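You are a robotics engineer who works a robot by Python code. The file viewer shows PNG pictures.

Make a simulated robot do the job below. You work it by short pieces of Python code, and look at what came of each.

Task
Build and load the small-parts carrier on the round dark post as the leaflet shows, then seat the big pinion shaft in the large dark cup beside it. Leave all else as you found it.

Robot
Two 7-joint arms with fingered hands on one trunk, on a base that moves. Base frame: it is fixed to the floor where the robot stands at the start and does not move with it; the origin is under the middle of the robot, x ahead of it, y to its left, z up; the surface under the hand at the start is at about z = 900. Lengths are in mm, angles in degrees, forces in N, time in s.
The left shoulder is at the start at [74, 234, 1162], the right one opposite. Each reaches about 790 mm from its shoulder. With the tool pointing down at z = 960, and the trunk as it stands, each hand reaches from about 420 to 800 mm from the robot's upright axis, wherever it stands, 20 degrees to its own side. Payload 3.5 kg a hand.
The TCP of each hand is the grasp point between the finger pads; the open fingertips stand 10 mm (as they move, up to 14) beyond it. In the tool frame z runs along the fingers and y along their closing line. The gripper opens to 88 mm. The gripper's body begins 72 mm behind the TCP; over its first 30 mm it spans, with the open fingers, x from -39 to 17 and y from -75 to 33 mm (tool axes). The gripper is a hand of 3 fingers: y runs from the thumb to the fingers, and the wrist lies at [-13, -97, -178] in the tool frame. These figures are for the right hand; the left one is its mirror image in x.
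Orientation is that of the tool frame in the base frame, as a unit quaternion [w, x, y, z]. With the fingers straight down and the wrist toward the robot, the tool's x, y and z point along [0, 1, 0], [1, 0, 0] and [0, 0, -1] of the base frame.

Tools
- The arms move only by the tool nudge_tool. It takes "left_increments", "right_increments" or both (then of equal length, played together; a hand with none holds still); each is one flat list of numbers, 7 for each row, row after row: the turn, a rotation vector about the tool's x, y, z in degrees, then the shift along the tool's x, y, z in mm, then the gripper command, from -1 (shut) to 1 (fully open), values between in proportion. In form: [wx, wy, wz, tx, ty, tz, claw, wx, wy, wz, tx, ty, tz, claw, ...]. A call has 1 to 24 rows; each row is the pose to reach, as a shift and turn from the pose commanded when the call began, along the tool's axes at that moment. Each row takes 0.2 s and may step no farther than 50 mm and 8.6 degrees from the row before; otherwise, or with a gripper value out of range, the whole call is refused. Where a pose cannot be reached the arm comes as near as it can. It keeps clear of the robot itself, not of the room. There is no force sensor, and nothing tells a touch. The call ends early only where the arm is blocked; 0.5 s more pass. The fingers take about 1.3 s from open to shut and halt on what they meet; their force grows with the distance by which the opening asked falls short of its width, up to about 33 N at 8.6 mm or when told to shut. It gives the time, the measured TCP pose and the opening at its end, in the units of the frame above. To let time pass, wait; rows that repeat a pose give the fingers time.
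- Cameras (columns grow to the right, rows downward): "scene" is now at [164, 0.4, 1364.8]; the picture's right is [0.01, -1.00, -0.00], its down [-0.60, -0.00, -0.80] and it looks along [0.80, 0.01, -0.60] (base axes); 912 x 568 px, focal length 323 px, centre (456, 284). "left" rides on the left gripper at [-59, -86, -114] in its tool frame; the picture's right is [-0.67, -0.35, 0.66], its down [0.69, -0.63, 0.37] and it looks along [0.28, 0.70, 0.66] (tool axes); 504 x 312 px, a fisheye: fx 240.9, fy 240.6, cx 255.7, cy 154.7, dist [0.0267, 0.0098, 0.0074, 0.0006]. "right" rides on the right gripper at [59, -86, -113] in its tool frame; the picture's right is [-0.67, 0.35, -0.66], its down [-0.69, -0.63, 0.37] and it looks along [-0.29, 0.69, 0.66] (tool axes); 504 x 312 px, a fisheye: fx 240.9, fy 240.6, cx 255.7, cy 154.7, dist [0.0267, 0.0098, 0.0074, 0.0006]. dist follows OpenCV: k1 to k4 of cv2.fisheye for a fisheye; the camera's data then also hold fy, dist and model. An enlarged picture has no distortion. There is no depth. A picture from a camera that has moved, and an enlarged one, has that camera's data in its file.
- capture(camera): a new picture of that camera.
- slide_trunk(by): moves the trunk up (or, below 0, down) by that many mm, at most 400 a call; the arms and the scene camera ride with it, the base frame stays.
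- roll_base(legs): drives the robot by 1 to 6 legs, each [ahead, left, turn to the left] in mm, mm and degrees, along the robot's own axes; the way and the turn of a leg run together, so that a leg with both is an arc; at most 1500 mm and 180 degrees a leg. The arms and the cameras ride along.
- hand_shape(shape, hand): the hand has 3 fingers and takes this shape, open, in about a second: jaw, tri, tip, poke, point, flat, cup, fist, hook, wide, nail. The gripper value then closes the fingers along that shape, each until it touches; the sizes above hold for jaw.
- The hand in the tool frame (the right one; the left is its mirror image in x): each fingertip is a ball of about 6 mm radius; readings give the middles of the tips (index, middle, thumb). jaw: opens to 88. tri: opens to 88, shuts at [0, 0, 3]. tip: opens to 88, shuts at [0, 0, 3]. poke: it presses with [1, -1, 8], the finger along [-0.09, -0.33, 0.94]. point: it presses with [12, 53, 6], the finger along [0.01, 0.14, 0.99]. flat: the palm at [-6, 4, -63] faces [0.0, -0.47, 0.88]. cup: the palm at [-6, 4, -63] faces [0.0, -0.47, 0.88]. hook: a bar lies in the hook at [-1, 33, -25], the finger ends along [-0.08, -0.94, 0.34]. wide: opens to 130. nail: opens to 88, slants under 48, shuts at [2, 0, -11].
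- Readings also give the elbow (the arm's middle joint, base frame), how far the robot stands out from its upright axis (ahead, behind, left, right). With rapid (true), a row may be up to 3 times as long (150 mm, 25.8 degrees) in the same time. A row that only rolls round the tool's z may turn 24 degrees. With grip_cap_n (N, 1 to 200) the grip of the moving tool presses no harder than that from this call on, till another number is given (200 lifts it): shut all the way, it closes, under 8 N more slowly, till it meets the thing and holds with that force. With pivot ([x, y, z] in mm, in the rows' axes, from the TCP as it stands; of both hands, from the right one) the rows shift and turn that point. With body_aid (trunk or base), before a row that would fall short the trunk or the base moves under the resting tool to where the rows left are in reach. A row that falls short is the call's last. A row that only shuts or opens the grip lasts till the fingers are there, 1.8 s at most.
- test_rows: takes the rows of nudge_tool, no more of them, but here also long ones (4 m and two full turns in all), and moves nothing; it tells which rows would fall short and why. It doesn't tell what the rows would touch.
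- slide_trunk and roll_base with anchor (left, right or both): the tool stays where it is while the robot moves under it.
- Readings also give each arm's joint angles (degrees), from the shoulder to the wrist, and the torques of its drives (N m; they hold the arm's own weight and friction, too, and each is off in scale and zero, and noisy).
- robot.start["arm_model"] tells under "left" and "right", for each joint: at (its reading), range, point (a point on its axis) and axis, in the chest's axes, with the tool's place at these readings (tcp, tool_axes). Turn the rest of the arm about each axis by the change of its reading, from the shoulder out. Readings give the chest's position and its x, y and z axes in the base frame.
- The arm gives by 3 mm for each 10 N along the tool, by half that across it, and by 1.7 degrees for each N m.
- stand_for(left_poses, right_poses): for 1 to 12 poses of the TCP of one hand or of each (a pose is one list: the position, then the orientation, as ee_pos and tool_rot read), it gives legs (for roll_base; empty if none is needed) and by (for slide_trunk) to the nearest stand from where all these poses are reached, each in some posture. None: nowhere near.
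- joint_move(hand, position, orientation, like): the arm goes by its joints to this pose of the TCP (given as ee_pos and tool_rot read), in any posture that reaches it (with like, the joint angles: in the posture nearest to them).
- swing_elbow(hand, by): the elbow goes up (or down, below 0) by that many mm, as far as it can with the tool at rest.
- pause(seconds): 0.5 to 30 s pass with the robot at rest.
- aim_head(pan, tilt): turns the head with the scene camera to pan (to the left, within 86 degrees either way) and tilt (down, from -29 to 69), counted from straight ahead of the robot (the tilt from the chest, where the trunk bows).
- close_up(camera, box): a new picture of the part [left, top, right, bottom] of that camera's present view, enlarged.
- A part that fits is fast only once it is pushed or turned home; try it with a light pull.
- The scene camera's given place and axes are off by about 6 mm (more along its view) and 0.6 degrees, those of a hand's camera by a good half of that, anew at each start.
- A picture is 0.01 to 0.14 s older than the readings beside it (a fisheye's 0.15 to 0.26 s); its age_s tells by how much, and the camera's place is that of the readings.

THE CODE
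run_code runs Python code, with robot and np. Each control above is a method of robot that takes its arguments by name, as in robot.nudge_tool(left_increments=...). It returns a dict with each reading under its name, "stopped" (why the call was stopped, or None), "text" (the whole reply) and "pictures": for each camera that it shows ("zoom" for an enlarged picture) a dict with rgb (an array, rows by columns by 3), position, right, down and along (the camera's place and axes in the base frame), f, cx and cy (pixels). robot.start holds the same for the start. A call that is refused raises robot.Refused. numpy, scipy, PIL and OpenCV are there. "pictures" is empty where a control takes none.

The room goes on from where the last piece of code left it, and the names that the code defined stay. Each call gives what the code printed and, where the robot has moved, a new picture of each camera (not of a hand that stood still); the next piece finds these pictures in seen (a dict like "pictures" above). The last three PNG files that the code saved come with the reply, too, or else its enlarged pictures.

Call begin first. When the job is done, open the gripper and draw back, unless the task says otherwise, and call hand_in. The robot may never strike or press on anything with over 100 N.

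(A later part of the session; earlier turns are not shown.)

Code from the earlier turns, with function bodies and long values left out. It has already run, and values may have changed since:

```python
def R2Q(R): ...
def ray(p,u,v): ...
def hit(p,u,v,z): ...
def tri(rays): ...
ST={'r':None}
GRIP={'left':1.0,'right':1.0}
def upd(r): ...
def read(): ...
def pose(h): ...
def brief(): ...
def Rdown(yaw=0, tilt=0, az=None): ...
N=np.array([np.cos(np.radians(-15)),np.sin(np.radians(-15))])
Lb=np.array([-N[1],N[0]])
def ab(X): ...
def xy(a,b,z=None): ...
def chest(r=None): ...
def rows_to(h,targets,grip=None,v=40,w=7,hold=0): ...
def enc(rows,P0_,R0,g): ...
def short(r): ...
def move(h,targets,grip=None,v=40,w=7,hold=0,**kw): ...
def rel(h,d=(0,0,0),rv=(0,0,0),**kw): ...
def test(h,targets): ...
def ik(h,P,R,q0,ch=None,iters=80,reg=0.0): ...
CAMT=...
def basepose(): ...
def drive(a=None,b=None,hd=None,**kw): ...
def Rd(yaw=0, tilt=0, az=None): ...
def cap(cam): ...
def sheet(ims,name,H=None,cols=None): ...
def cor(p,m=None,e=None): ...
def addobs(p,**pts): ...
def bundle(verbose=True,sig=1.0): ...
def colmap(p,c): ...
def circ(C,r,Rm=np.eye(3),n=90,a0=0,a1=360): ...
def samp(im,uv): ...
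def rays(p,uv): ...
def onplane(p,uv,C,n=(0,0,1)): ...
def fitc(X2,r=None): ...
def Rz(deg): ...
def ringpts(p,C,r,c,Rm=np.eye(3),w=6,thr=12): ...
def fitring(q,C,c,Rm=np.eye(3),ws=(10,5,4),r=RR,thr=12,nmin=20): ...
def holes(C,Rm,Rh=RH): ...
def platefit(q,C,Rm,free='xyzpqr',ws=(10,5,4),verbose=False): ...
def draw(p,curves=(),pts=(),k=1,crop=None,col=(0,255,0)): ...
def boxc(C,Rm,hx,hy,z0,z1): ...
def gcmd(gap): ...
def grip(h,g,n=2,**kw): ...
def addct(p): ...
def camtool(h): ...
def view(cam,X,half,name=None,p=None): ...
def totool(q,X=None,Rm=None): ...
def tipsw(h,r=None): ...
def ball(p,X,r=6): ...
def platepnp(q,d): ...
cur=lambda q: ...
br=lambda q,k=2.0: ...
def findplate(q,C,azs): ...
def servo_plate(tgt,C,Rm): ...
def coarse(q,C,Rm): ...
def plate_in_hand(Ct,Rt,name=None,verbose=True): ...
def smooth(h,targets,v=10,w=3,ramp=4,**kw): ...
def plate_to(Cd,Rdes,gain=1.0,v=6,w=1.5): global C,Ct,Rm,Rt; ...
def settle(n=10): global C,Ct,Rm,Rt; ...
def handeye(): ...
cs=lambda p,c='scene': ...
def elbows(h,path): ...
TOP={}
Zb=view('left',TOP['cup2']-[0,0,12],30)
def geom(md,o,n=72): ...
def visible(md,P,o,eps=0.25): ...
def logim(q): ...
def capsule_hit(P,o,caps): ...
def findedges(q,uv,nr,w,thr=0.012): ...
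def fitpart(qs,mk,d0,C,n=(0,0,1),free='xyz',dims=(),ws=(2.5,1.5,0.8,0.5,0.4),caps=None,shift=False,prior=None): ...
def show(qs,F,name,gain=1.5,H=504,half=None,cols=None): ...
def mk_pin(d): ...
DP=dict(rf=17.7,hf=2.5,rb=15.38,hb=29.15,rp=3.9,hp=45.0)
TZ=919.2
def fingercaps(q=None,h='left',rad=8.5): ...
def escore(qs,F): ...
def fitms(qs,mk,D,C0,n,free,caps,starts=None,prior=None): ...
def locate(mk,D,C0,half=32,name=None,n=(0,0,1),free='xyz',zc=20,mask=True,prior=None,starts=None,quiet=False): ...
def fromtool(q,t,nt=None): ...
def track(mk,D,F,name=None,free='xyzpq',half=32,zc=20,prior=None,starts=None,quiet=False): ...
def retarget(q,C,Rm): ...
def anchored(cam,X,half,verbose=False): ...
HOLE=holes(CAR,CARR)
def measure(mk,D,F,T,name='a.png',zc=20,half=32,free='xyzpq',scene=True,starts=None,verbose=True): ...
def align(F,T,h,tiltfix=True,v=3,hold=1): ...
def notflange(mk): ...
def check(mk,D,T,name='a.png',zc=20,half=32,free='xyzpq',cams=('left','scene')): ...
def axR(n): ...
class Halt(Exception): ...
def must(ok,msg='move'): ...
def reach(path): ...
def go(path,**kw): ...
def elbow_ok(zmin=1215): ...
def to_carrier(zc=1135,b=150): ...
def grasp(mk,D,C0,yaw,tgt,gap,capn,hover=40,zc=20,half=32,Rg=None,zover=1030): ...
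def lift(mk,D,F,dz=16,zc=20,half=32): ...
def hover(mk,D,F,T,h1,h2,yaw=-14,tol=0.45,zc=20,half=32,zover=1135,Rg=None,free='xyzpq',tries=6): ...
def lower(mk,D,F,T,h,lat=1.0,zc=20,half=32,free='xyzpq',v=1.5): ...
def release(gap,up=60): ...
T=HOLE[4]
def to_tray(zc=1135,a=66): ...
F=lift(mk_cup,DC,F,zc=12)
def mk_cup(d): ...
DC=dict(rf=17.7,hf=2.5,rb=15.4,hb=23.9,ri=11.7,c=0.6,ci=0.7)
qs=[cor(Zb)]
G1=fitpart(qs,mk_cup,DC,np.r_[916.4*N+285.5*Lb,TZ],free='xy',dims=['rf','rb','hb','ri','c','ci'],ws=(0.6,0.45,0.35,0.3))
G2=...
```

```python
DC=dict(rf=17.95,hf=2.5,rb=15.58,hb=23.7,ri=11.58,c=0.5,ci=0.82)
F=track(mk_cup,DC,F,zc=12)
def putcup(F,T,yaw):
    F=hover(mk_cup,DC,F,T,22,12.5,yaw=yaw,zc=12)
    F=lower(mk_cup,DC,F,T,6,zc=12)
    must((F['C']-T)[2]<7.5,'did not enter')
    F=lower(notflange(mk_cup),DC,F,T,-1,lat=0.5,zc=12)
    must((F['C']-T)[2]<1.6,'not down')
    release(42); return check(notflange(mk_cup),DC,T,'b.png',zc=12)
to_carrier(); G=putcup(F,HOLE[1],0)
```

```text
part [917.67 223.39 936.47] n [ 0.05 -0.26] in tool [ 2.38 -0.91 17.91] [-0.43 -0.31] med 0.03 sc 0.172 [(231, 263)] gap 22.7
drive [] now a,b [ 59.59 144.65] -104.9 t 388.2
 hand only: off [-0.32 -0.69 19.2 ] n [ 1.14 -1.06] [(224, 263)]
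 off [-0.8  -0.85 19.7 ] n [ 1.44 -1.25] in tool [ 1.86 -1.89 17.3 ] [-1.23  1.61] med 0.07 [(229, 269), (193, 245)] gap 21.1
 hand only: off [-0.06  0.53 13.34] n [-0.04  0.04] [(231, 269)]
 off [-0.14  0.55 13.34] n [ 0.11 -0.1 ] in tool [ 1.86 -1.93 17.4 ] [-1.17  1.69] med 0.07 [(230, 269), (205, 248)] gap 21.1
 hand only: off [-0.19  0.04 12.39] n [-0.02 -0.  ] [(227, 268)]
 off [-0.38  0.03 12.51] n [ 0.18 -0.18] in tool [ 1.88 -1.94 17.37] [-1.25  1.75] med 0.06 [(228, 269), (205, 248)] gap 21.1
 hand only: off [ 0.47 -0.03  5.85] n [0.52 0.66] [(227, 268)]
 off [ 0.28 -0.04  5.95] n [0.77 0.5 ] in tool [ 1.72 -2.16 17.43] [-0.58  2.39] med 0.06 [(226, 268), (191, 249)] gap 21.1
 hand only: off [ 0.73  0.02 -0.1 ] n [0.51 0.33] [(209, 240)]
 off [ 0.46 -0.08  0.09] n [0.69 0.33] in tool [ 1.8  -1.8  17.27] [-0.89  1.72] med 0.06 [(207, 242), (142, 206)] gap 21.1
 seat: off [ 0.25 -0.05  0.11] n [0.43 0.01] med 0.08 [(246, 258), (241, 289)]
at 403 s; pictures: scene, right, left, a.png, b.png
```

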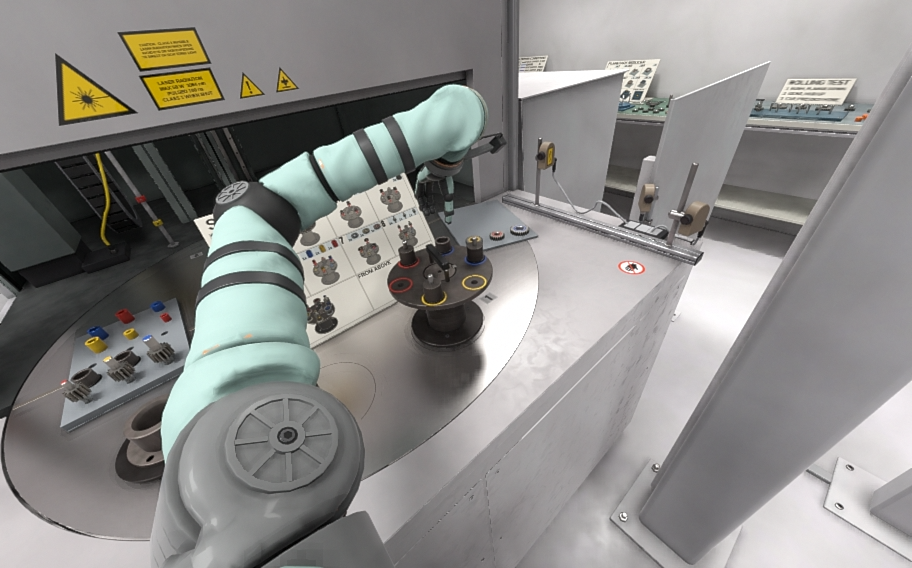

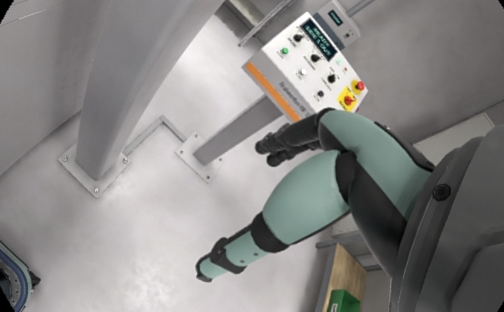

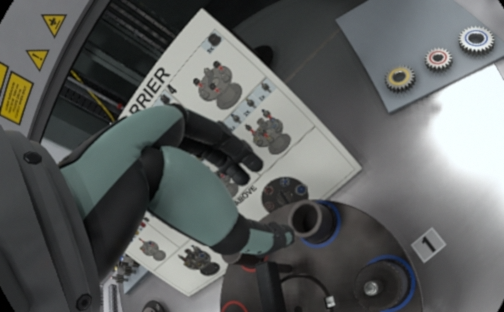

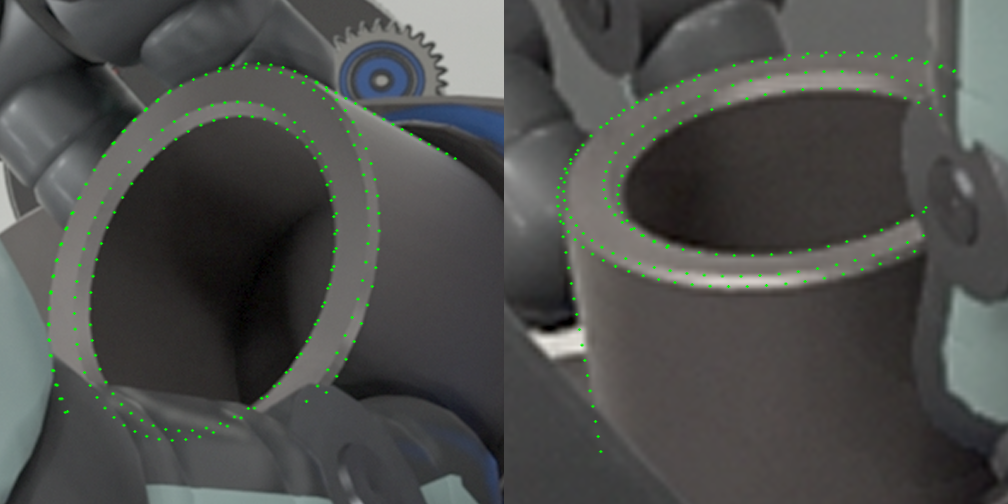

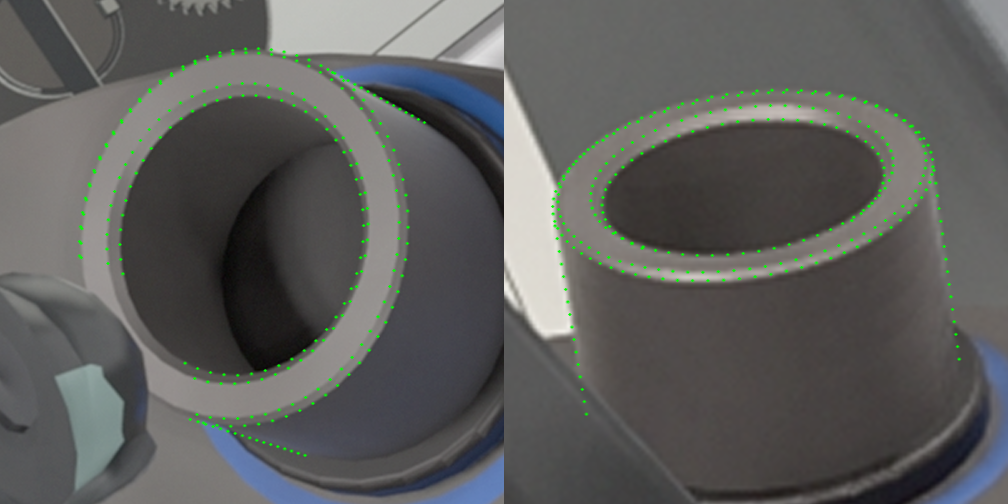

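```python
to_tray(a=62)
F=grasp(mk_cup,DC,np.r_[TOP['cup2'][:2],TZ],58,(1.3,-0.7,18.5),42,8,zc=12)
F=lift(mk_cup,DC,F,zc=12)
to_carrier(); G=putcup(F,HOLE[3],5)
```

```text
drive [] now a,b [ 60.13 403.82] -105.0 t 407.7
part [915.06 284.1  919.2 ] n [0. 0.] in tool [ 2.05 -0.62 56.44] [-0.01  0.24] med 0.11 sc 0.144 [(216, 274)]
part [915.81 284.72 919.28] n [-0.1  -0.11] in tool [ 1.15  0.89 20.87] [-0.01  0.24] med 0.03 sc 0.160 [(299, 322)] gap 42.2
part [916.79 285.65 919.5 ] n [-0.18 -0.04] in tool [ 1.5  -0.38 18.12] [-0.01  0.24] med 0.03 sc 0.169 [(284, 300)] gap 42.2
part [916.89 285.72 919.68] n [-0.03  0.19] in tool [ 1.54 -0.2  17.84] [-0.02  0.52] med 0.03 sc 0.160 [(247, 272)] gap 23.5
part [916.26 284.65 936.01] n [0.16 0.23] in tool [ 1.66 -0.04 18.  ] [-0.09  0.53] med 0.04 sc 0.172 [(242, 273)] gap 23.5
drive [] now a,b [ 54.57 141.75] -105.2 t 431.8
 hand only: off [ 0.05  0.29 21.01] n [1.45 1.41] [(240, 273)]
 off [-0.53 -0.03 21.67] n [1.71 1.36] in tool [ 0.68 -1.05 17.32] [1.23 1.56] med 0.09 [(249, 280), (133, 233)] gap 23.4
 hand only: off [ 0.05  0.72 11.86] n [-1.18 -2.35] [(239, 278)]
 off [-0.89  0.15 12.82] n [-0.68 -2.32] in tool [ 1.41 -1.25 16.99] [-0.92  0.65] med 0.08 [(234, 278), (190, 237)] gap 23.1
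 hand only: off [ 0.68 -0.71 12.73] n [-0.02  0.42] [(249, 278)]
 off [ 0.69 -0.61 12.63] n [0.1  0.26] in tool [ 1.21 -0.98 17.35] [-0.88  1.01] med 0.07 [(241, 278), (195, 229)] gap 23.5
 hand only: off [ 0.86  0.8  12.33] n [-0.31  0.13] [(243, 274)]
 off [ 0.04  0.3  13.08] n [0.2  0.33] in tool [ 1.15 -1.08 17.23] [-0.86  1.09] med 0.08 [(240, 279), (185, 228)] gap 23.4
 hand only: off [-0.18 -0.12  4.56] n [-0.41  0.49] [(247, 278)]
 off [-0.48 -0.2   4.86] n [-0.19  0.27] in tool [ 1.25 -1.13 17.2 ] [-0.9   0.67] med 0.05 [(248, 278), (204, 228)] gap 23.3
 hand only: off [ 0.27  0.45 -0.45] n [-0.1  0.7] [(218, 246)]
 off [-0.74 -0.08  0.62] n [0.38 0.68] in tool [ 0.75 -1.29 16.76] [-0.66  1.19] med 0.07 [(217, 250), (163, 178)] gap 24.0
 seat: off [-0.34  0.23  0.16] n [0.53 0.17] med 0.08 [(256, 277), (246, 289)]
at 447 s; pictures: scene, right, left, a.png, b.png
```

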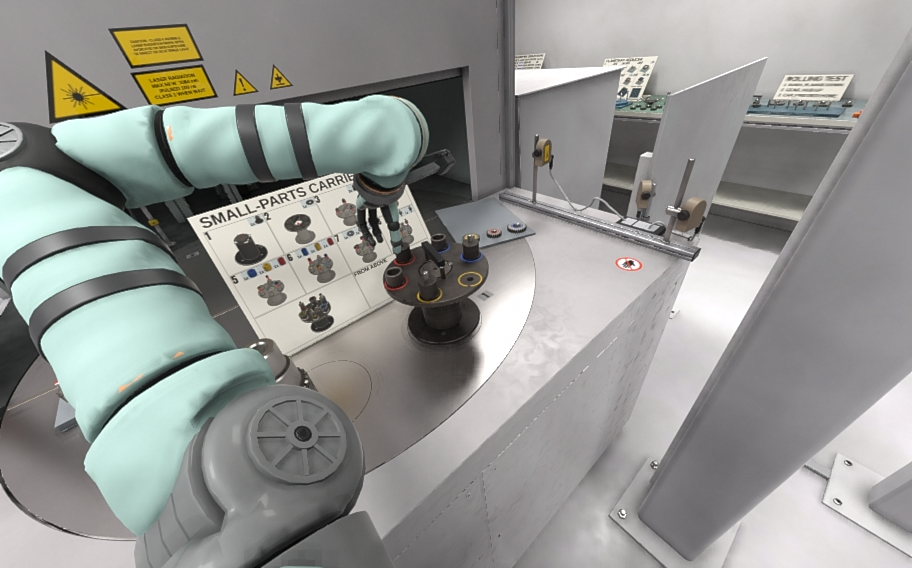

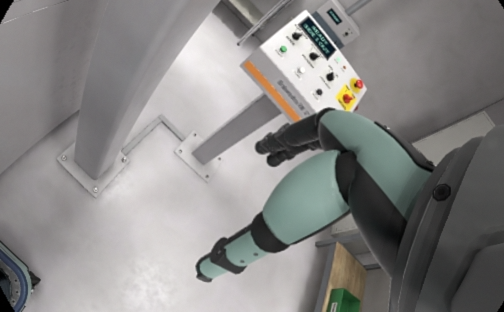

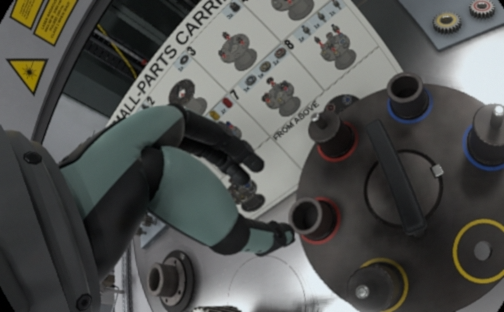

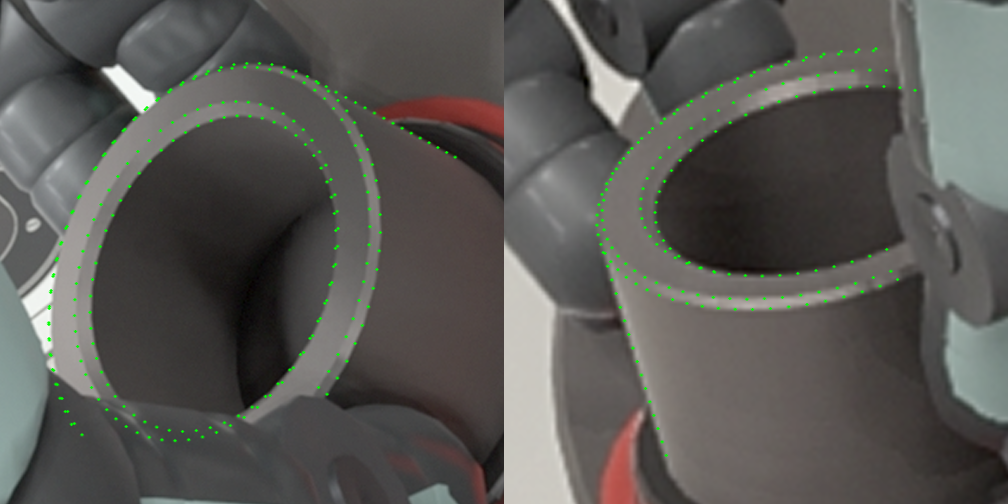

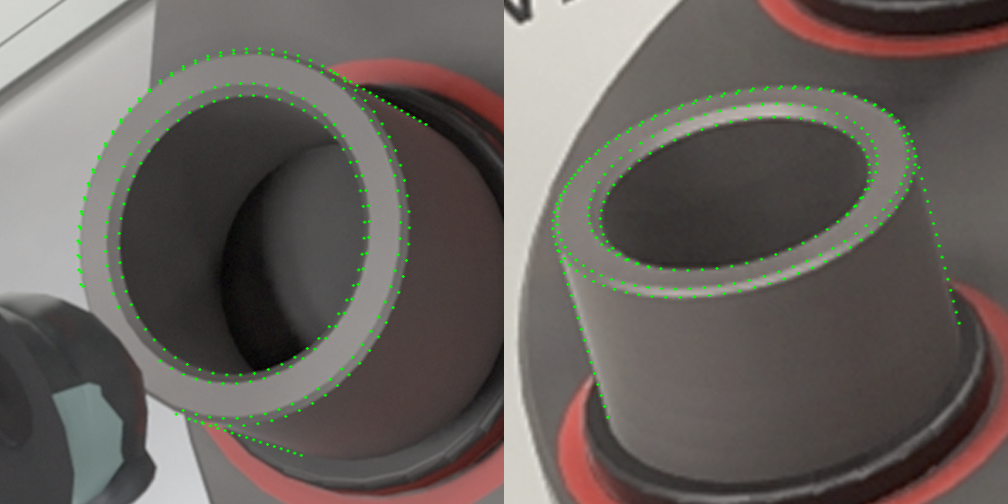

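```python
to_tray(a=62)
F=grasp(mk_cup,DC,np.r_[TOP['cup1'][:2],TZ]+xy(2,1,0),58,(1.3,-0.7,18.5),42,8,zc=12)
F=lift(mk_cup,DC,F,zc=12)
to_carrier(); G=putcup(F,HOLE[5],-14)
```

```text
drive [] now a,b [ 60.8  401.31] -105.2 t 451.3
part [913.24 346.62 919.2 ] n [0. 0.] in tool [ 0.7  -1.99 59.32] [-0.08  0.02] med 0.04 sc 0.155 [(263, 290)]
part [913.84 346.31 917.59] n [ 0.03 -0.04] in tool [ 1.27  1.79 17.82] [-0.08  0.02] med 0.03 sc 0.165 [(305, 327)] gap 39.9
part [914.23 347.77 919.91] n [ 0.08 -0.09] in tool [ 1.36 -1.01 18.08] [-0.08  0.02] med 0.04 sc 0.163 [(269, 295)] gap 39.9
part [915.02 348.3  920.19] n [-0.16  0.71] in tool [ 1.08  0.25 17.77] [0.54 0.55] med 0.04 sc 0.152 [(234, 276)] gap 24.7
part [914.51 347.41 934.1 ] n [-1.23  0.17] in tool [ 0.92  0.72 17.99] [ 1.12 -0.42] med 0.04 sc 0.169 [(245, 275)] gap 24.5
drive [] now a,b [ 60.94 148.12] -105.0 t 475.4
 hand only: off [-0.83 -2.82 21.38] n [1.4  1.93] [(241, 281)]
 off [-1.15 -2.88 21.67] n [1.52 1.86] in tool [ 0.01 -0.27 16.96] [1.98 0.91] med 0.07 [(240, 282), (178, 222)] gap 25.7
 hand only: off [ 0.33  0.21 12.77] n [ 0.09 -0.02] [(243, 282)]
 off [ 0.22  0.21 12.86] n [ 0.12 -0.09] in tool [ 0.04 -0.23 17.01] [1.94 0.86] med 0.06 [(242, 280), (185, 233)] gap 25.7
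 hand only: off [-0.05 -0.21  5.98] n [0.13 0.03] [(244, 281)]
 off [-0.15 -0.2   6.14] n [ 0.1 -0.1] in tool [ 0.08 -0.13 17.02] [1.91 0.8 ] med 0.07 [(244, 282), (182, 235)] gap 25.9
 hand only: off [ 0.81  0.64 -0.35] n [0.1 0.3] [(217, 253)]
 off [-0.34  0.34  0.51] n [0.72 0.42] in tool [-0.38 -0.24 16.69] [2.47 1.29] med 0.07 [(216, 253), (149, 188)] gap 26.1
 seat: off [-0.11  0.35  0.2 ] n [0.59 0.06] med 0.07 [(260, 303), (259, 302)]
at 490 s; pictures: scene, right, left, a.png, b.png
```

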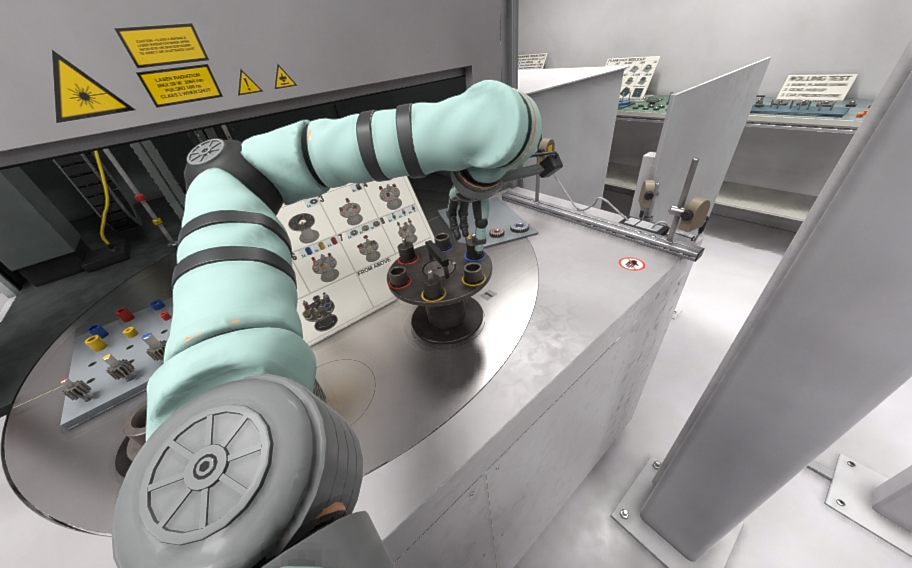

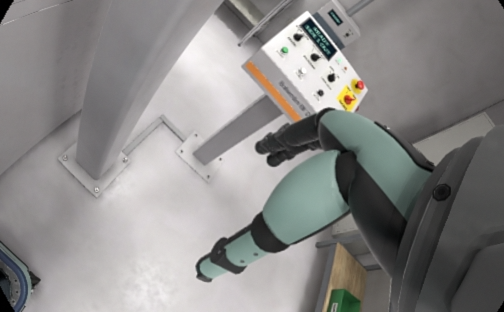

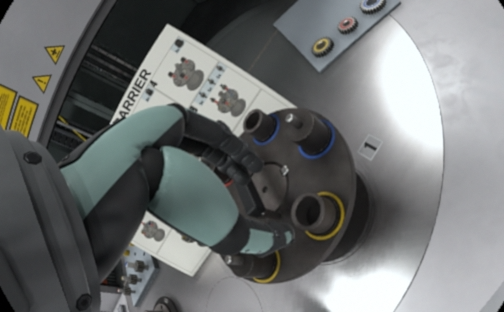

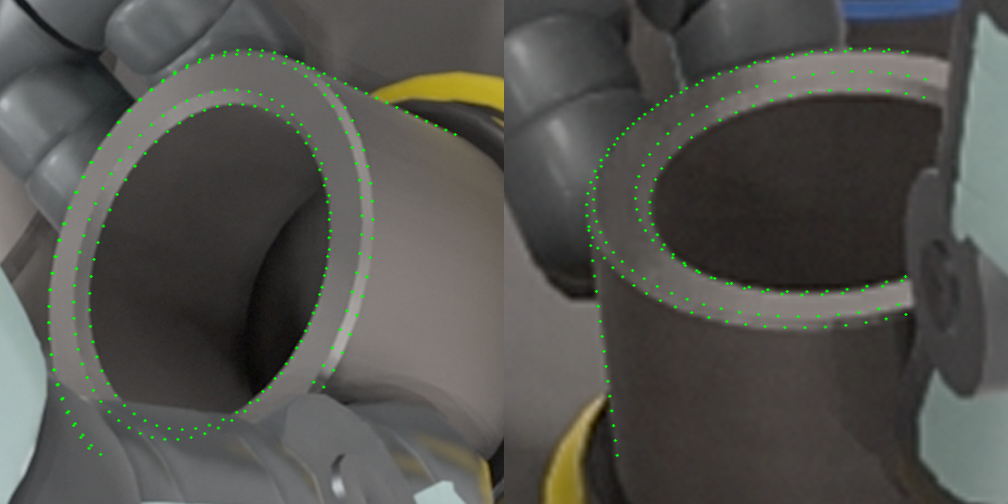

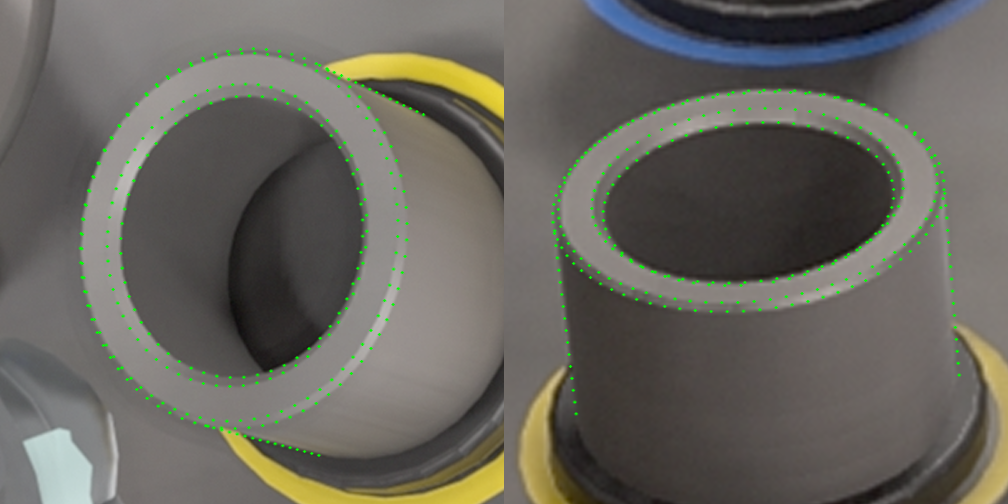

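```python
bp,hd=basepose(); Rb=Rz(hd); B0=np.r_[bp,0]
q0=np.array(ST['r']['right_joint angles']); out=[]
for P in [(350,-400,1100),(380,-100,1150),(300,-500,1050),(200,-600,1000),(380,-250,1100)]:
  for yaw in (0,30,60,-30):
    for tilt,az in [(0,0),(30,180),(30,135),(30,90),(45,135),(50,180)]:
        R=Rb@Rdown(yaw,tilt,az); Pw=B0+Rb@np.array(P,float); q,e=ik('right',Pw,R,q0)
        c=Pw+R@CAMT['right'][0]; d=R@CAMT['right'][1]; t=B0+Rb@np.array([100,-200,200.])-c; t/=np.linalg.norm(t)
        if e<1: out.append((round(np.degrees(np.arccos(d@t))),P,yaw,tilt,az,q.round()))
out.sort(key=lambda x:x[0])
for o in out[:14]:
    print(o,test('right',(B0+Rb@np.array(o[1],float),Rb@Rdown(*o[2:5]))).split('\n')[0][:40])
```

```text
(4, (200, -600, 1000), 60, 50, 180, array([ -45.,  131.,  -14.,   65., -152., -123.,  -54.])) right hand would fall short: row 1 (row 
(14, (380, -100, 1150), -30, 45, 135, array([ 144.,   70., -113.,  113.,  -67.,   82., -114.])) every row is in reach
(15, (380, -100, 1150), 0, 50, 180, array([ 143.,   53., -117.,   96.,  -66.,  102., -162.])) every row is in reach
(15, (200, -600, 1000), 60, 30, 180, array([  -1.,  128.,  -48.,   77., -161., -106.,  -70.])) right hand would fall short: row 1 (row 
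(17, (380, -250, 1100), -30, 45, 135, array([ 145.,   92., -127.,  116.,  -79.,   88., -135.])) every row is in reach
(21, (350, -400, 1100), -30, 45, 135, array([ 156.,  113., -137.,  105., -101.,  114., -166.])) every row is in reach
(22, (300, -500, 1050), 60, 30, 180, array([ -13.,  138.,  -23.,   85., -154., -102.,  -55.])) right hand would fall short: row 1 (row 
(24, (200, -600, 1000), 30, 45, 135, array([ -10.,  117.,  -45.,   61., -135., -124.,  -36.])) right hand would fall short: row 1 (row 
(25, (380, -100, 1150), -30, 30, 135, array([ 149.,   67., -112.,  117.,  -79.,   84., -106.])) every row is in reach
(27, (380, -100, 1150), -30, 50, 180, array([ 146.,   43., -121.,   90.,  -76.,  119., -147.])) every row is in reach
(28, (200, -600, 1000), 30, 30, 180, array([   0.,  140.,  -59.,   91., -161.,  -76.,  -67.])) right hand would fall short: row 1 (row 
(28, (380, -250, 1100), 0, 45, 135, array([ 142.,  100., -127.,  117.,  -67.,   74., -162.])) every row is in reach
(30, (380, -100, 1150), 0, 45, 135, array([ 141.,   79., -112.,  119.,  -60.,   62., -135.])) every row is in reach
(30, (200, -600, 1000), 30, 30, 135, array([   1.,  128.,  -64.,   75., -137., -103.,  -63.])) right hand would fall short: row 1 (row
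at 490 s; pictures: scene
```

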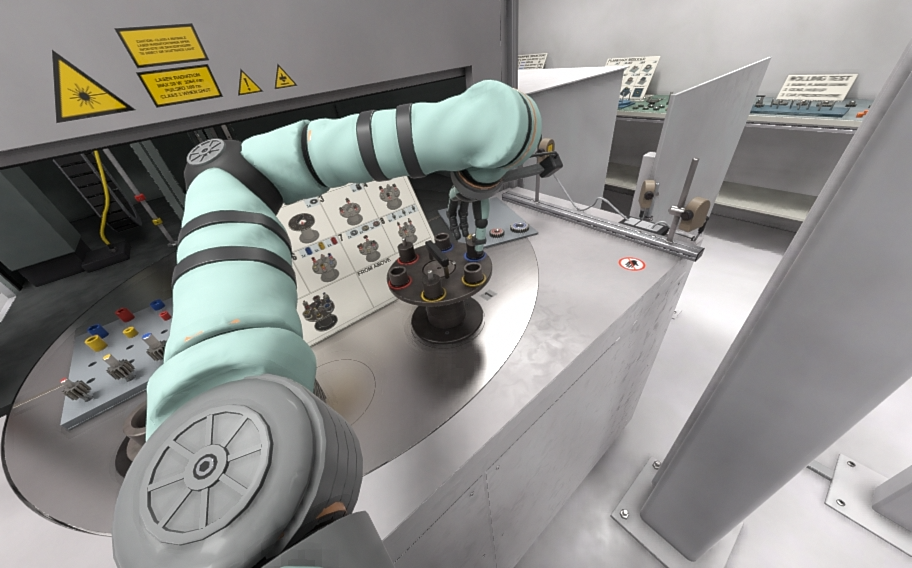

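```python
to_tray(a=60)
bp,hd=basepose(); Rb=Rz(hd); B0=np.r_[bp,0]
RHOME=(Rb.T@(pose('right')[0]-B0),Rb.T@pose('right')[1])
GV=[]
for P,o in [((400,-120,1150),(-30,45,135)),((400,130,1150),(-10,48,160))]:
    tg=(B0+Rb@np.array(P,float),Rb@Rdown(*o)); t=test('right',tg).split('\n')[0]; print(t)
    if not t.startswith('every'): continue
    move('right',tg,hold=1); read(); GV.append(view('right',B0+Rb@np.array([150,120,150.]),420))
brief()
for p,n in zip(GV,'ab'): sheet([p],n+'.png',H=800)
```

```text
drive [] now a,b [ 58.74 395.89] -105.0 t 494.0
every row is in reach
every row is in reach
left [ 879.8   -5.9 1062.3] [-0.001, 0.833, 0.553, 0.001] gap 41.2 q [122.3, 144.0, -105.2, 83.1, 90.0, -91.8, 71.6] elb [661.1, 288.1, 1175.6]
right [ 180.   -51.5 1150.8] [-0.375, 0.892, -0.197, 0.157] gap 87.6 q [134.8, 24.1, -97.1, 68.5, -65.0, 96.5, -132.8] elb [-92.7, 112.8, 1342.7]
base [159.1, 367.0, -105.0] chest [157.3, 353.7, 1146.4] [-0.2597, -0.955, -0.1432] trunk [-224.0, 230.0] out [508.0, 248.0, 852.0, 295.0] t 503.4
at 503 s; pictures: scene, right, left, a.png, b.png
```

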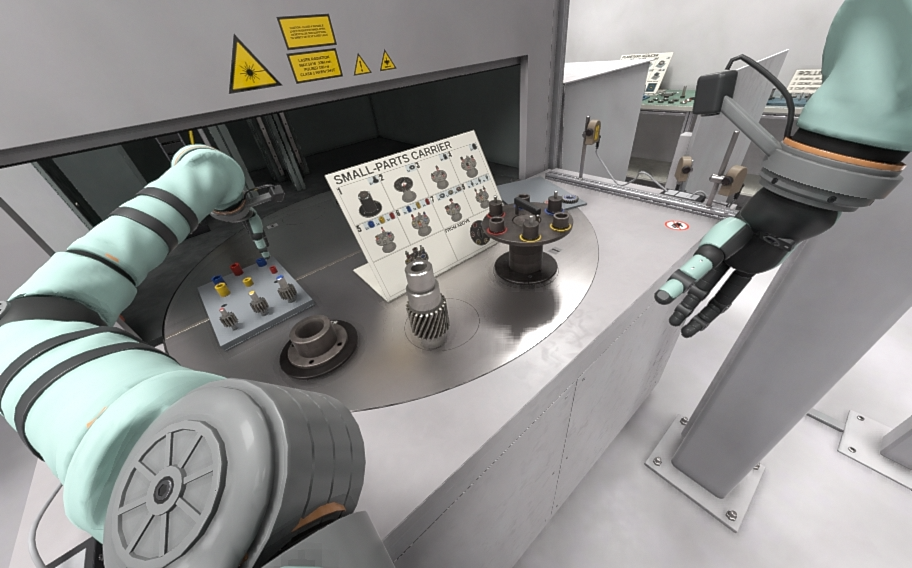

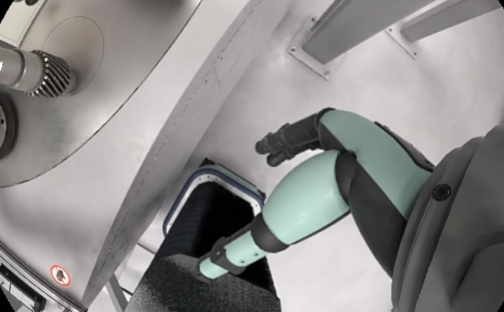

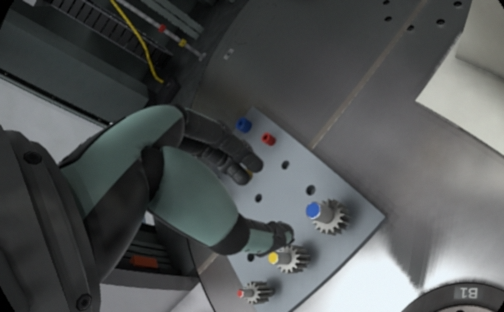

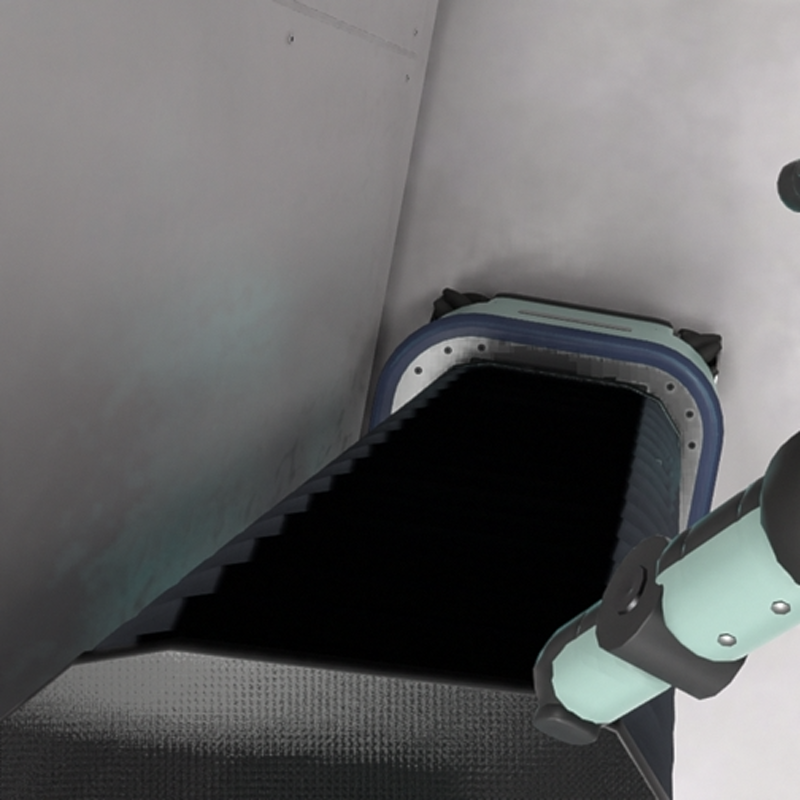

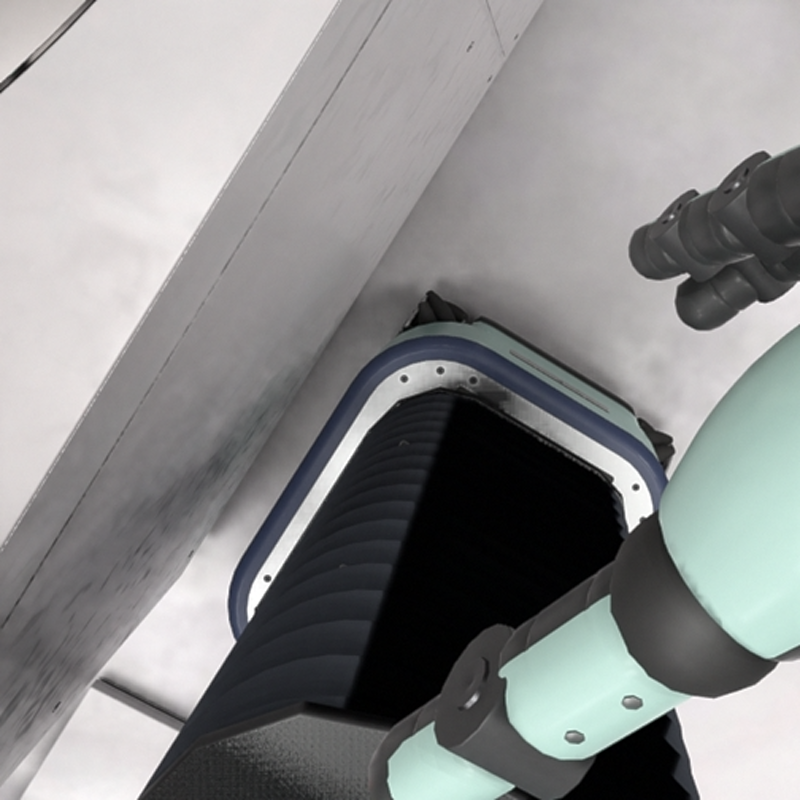

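```python
g0,g1=[cor(p) for p in GV]; k=504/800
for u0,u1 in [((418,370),(404,378)),((448,350),(440,370)),((481,346),(473,380)),((449,290),(430,292)),((290,38),(470,46)),((407,77),(489,79))]:
    X,e=tri([ray(g0,*np.array(u0)*k),ray(g1,*np.array(u1)*k)]); print(ab(X).round(),(Rb.T@(X-B0)).round(),np.round(e,1))
for uv in [(340,385),(290,478),(240,560),(228,605)]: print('ring',[ab(hit(g1,*np.array(uv)*k,z))[:2].round().tolist() for z in (200,260,300)])
for uv in [(543,0),(400,225),(300,385),(195,550)]: print('foot',ab(hit(g1,*np.array(uv)*k,0)).round())
for uv in [(338,0),(170,280),(0,548)]: print('top',ab(hit(g1,*np.array(uv)*k,904)).round())
print('cam',ab(g1['position']))
move('right',[(B0+Rb@np.array((400,-120,1150.)),Rb@Rdown(-30,45,135)),(B0+Rb@RHOME[0],Rb@RHOME[1])])
elbow_ok(1240); brief()
robot.aim_head(pan=86,tilt=25)
```

```text
[215. 244. 251.] [152. 156. 251.] [0.8 0.8]
[186. 216. 249.] [180. 128. 249.] [0.7 0.7]
[150. 205. 253.] [191.  92. 253.] [0.1 0.1]
[244. 184.  44.] [211. 186.  44.] [0.4 0.4]
[316. -84. 472.] [480. 257. 472.] [0.4 0.4]
[315. -83. 145.] [479. 257. 145.] [0.3 0.3]
ring [[271.0, 301.0], [268.0, 282.0], [266.0, 270.0]]
ring [[263.0, 423.0], [260.0, 398.0], [259.0, 381.0]]
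ring [[261.0, 536.0], [259.0, 504.0], [257.0, 484.0]]
ring [[245.0, 590.0], [244.0, 555.0], [243.0, 532.0]]
foot [ 323. -213.    0.]
foot [325. 136.   0.]
foot [324. 390.   0.]
foot [326. 658.   0.]
top [317. -47. 904.]
top [316.  82. 904.]
top [317. 211. 904.]
cam [ 220.23  -37.58 1296.9 ]
elbow raised 1176.3 -> 1273.7
left [ 879.6   -5.9 1062.1] [-0.002, 0.833, 0.553, 0.001] gap 41.2 q [78.5, 139.3, -96.1, 83.3, 105.6, -63.2, 67.8] elb [641.9, 280.6, 1273.7]
right [-255.9  -13.1 1184. ] [-0.002, 0.991, -0.132, -0.003] gap 87.6 q [147.2, 93.8, -115.8, 113.2, -106.6, 81.0, -157.8] elb [-347.5, 350.9, 1319.3]
base [159.1, 367.0, -105.0] chest [155.2, 355.0, 1149.1] [-0.2596, -0.9553, -0.1411] trunk [-224.0, 230.0] out [540.0, 248.0, 852.0, 557.0] t 508.5
at 510 s; pictures: scene, right
```

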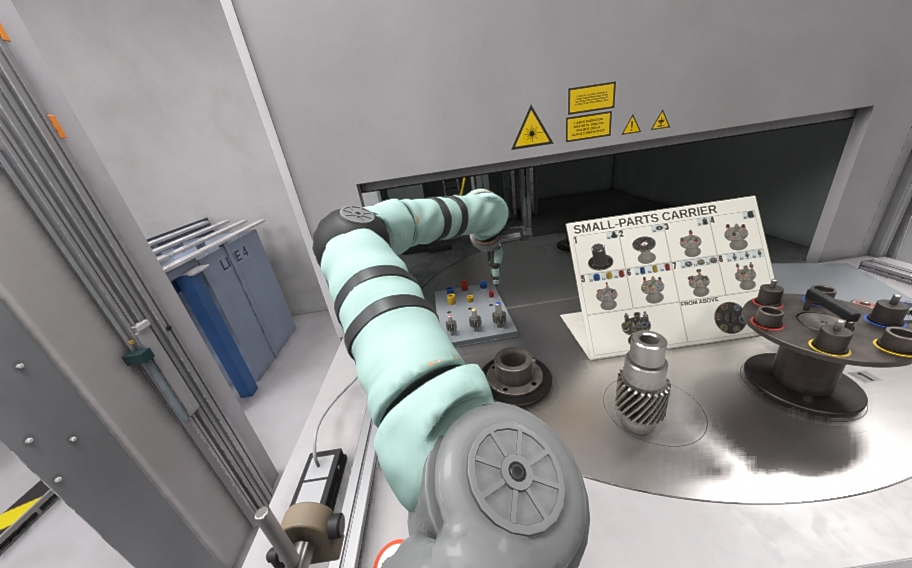

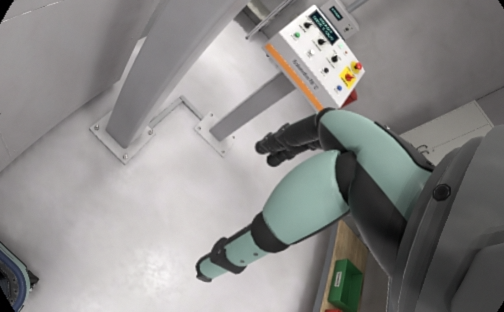

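```python
robot.aim_head(pan=-35,tilt=15)
ims=[]; SHP={}
for sh in ('wide','cup','flat','point','hook'):
    upd(robot.hand_shape(shape=sh,hand='right')); r=read(); T_=np.array(r['right_fingertips']); SHP[sh]=T_
    print(sh,T_.tolist(),np.linalg.norm(T_-[-13,-97,-178],axis=1))
    P,R=pose('right'); q=view('scene',P+[0,0,40],120); ims.append(q['rgb'][:,150:760])
    if sh in('cup','flat'):
        for g in (0.6,0.2):
            grip('right',g); r=read(); T_=np.array(r['right_fingertips']); print('  ',g,T_.tolist(),np.linalg.norm(T_-[-13,-97,-178],axis=1))
        grip('right',1.0)
upd(robot.hand_shape(shape='jaw',hand='right')); GRIP['right']=1.0
sheet(ims,'a.png',H=400,cols=3)
```

```text
wide [[4.8, 71.2, -11.6], [-8.6, 70.8, -11.1], [0.3, -70.9, -13.4]] [237.27 236.71 167.19]
cup [[15.7, 82.4, -24.2], [-7.8, 92.1, -19.4], [45.3, 34.2, -29.1]] [238.04 246.86 206.84]
   0.6 [[15.9, 79.3, -18.7], [-8.0, 87.3, -13.5], [45.3, 34.2, -29.1]] [239.36 247.09 206.84]
   0.2 [[15.1, 74.5, -12.7], [-7.8, 82.4, -9.0], [45.3, 34.2, -29.1]] [239.85 246.52 206.84]
flat [[10.2, 81.0, -20.5], [-9.4, 89.2, -17.1], [34.2, 47.4, -40.3]] [238.81 246.11 205.04]
   0.6 [[10.2, 81.0, -20.5], [-9.4, 89.2, -17.1], [33.8, 46.6, -39.6]] [238.81 246.11 204.86]
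   0.2 [[10.2, 81.0, -20.5], [-9.4, 89.2, -17.1], [33.8, 46.6, -39.6]] [238.81 246.11 204.86]
point [[11.2, 53.5, -0.8], [-8.2, -6.0, -47.8], [15.0, 26.3, -22.9]] [233.74 158.92 200.11]
hook [[7.2, 27.2, -14.5], [-9.2, 30.9, -7.5], [41.2, 40.9, -34.6]] [206.32 213.17 206.2 ]
at 543 s; pictures: scene, right, a.png
```

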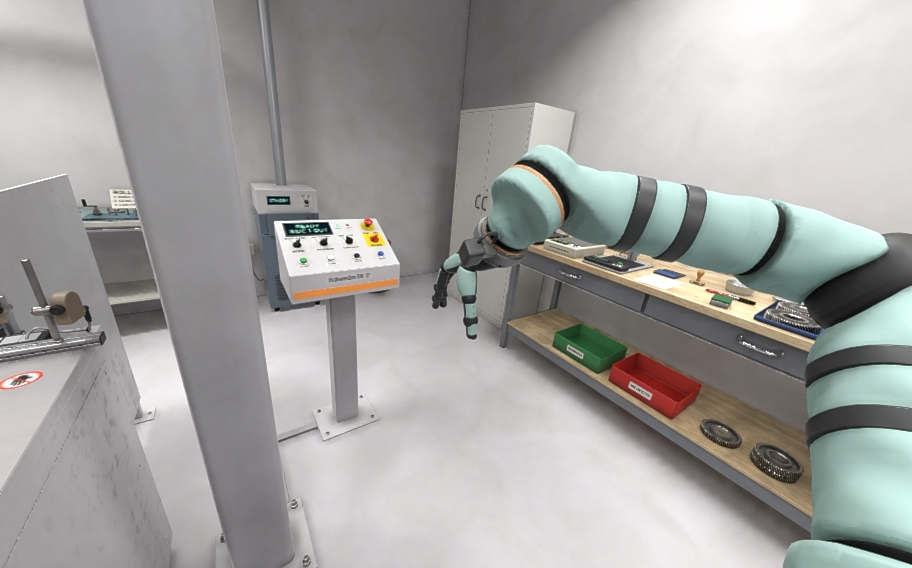

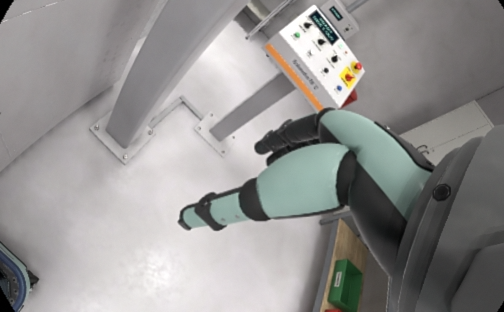

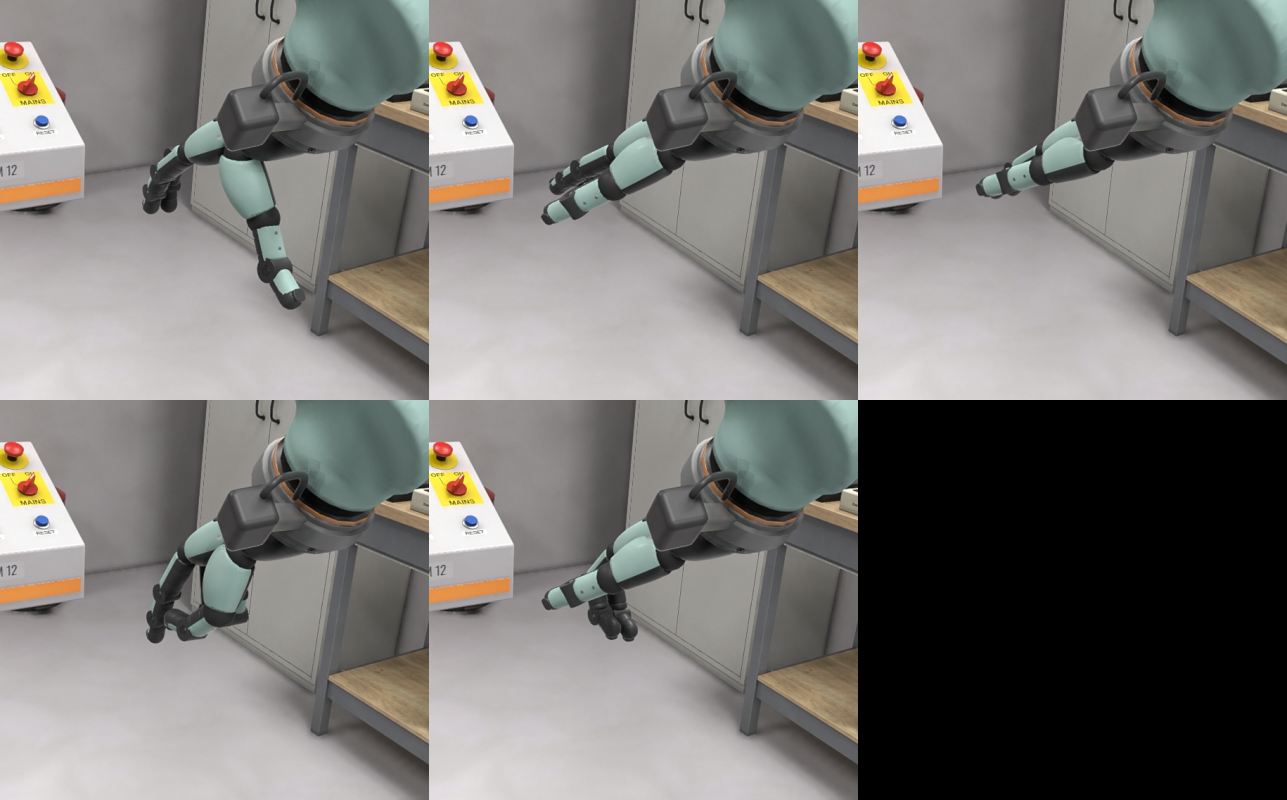

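```python
bp,hd=basepose(); Rb=Rz(hd); B0=np.r_[bp,0]
tg=(B0+Rb@np.array((480,-250,1250.)),Rb@Rdown(45)); t=test('right',tg).split('\n')[0]; print(t)
if t.startswith('every'): move('right',tg)
upd(robot.hand_shape(shape='cup',hand='right')); ims=[]
for g in (0.2,-0.4,-1):
    grip('right',g,n=3); r=read(); T_=np.array(r['right_fingertips']); print('  ',g,T_.tolist(),np.linalg.norm(T_-[-13,-97,-178],axis=1))
    P,R=pose('right'); q=cor(view('scene',P+R@[0,20,-40],90)); 
    ims.append(draw(q,[[P+R@[0,0,0],P+R@[0,100,0]],[P+R@[0,50,0],P+R@[0,50,-80]],[P+R@[0,0,0],P+R@[0,0,-80]]])[:,150:760])
grip('right',1.0)
upd(robot.hand_shape(shape='jaw',hand='right')); GRIP['right']=1.0; read(); P,R=pose('right'); q=cor(view('scene',P+R@[0,20,-40],90))
ims.append(draw(q,[[P+R@[0,0,0],P+R@[0,100,0]],[P+R@[0,50,0],P+R@[0,50,-80]],[P+R@[0,0,0],P+R@[0,0,-80]]])[:,150:760])
sheet(ims,'a.png',H=450,cols=2)
move('right',(B0+Rb@RHOME[0],Rb@RHOME[1])); robot.aim_head(pan=75,tilt=25)
```

```text
right hand would fall short: row 1 (row 1: joint 7 at its end (1 is at the shoulder); short by 59.0 mm and 32.0 degrees; another posture of the arm reaches the last pose; with body_aid the robot looks for a place from which the rows are in reach)
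   0.2 [[14.3, 72.7, -13.0], [-7.8, 81.1, -8.5], [45.1, 34.0, -30.1]] [238.26 245.92 205.94]
   -0.4 [[13.5, 62.8, -6.6], [-8.6, 69.6, -0.8], [45.0, 34.4, -29.1]] [235.83 243.26 206.88]
   -1 [[6.3, 5.2, -5.9], [-9.0, 4.9, 0.0], [42.7, 35.2, -30.2]] [201.09 205.14 205.97]
at 560 s; pictures: scene, right, a.png
```

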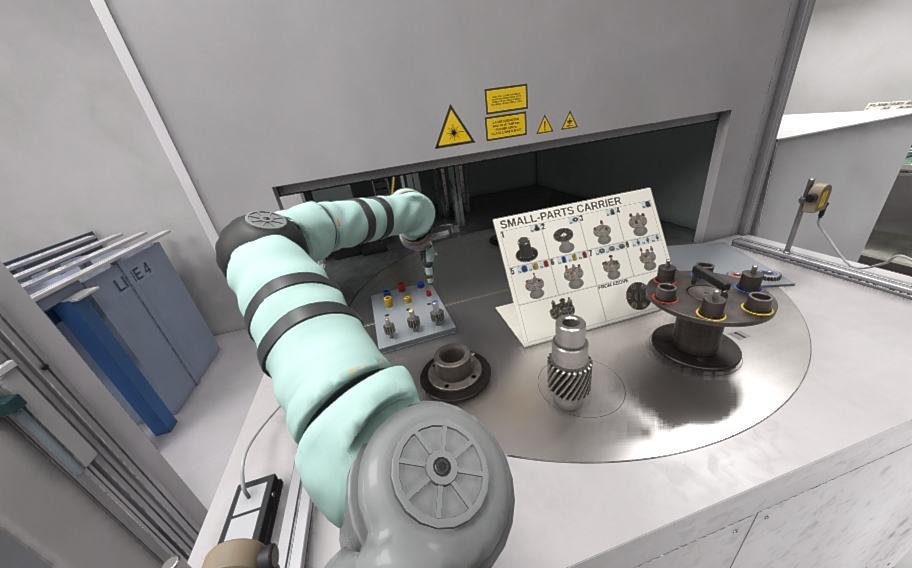

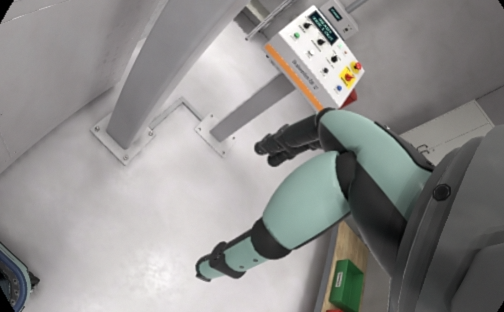

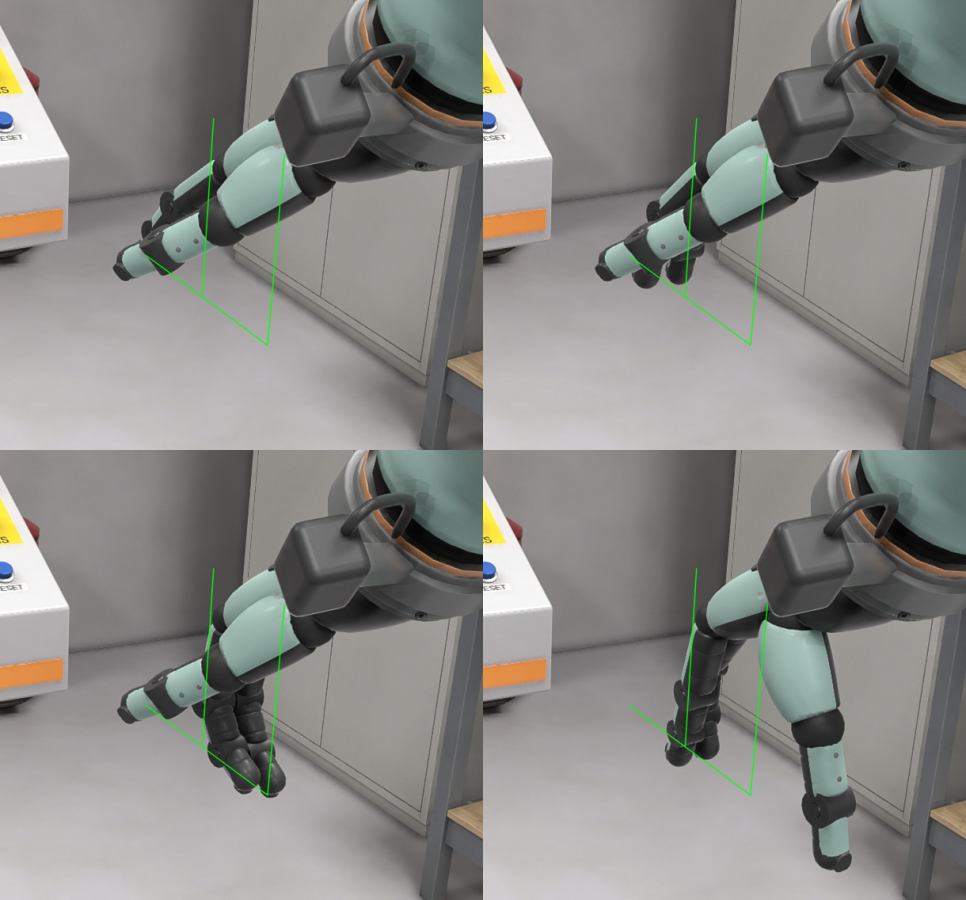

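```python
drive(95,400,-105); read()
SV={k:[] for k in ('shortY','shortR','shortB','longY','longB','longR')}
for P,R in [(xy(990,360,1010),Rd(0)),(xy(985,270,1005),Rd(15))]:
    go((P,R),grip=1.0,v=25,hold=1); read()
    for k in SV: SV[k].append(cor(view('left',TOP[k]-[0,0,10],24)))
    print(ab(ST['r']['left_elbow']),ST['r']['left_joint angles'])
sheet([SV[k][0] for k in SV],'a.png',H=400,cols=3); sheet([SV[k][1] for k in SV],'b.png',H=400,cols=3)
```

```text
drive [] now a,b [ 93.09 401.37] -105.3 t 563.3
[ 612.02  418.57 1216.9 ] [104.2, 131.9, -132.4, 41.8, 124.1, -52.7, 32.5]
[ 620.22  356.68 1236.3 ] [90.6, 119.2, -127.9, 46.4, 118.9, -57.8, 68.7]
at 583 s; pictures: scene, right, left, a.png, b.png
```

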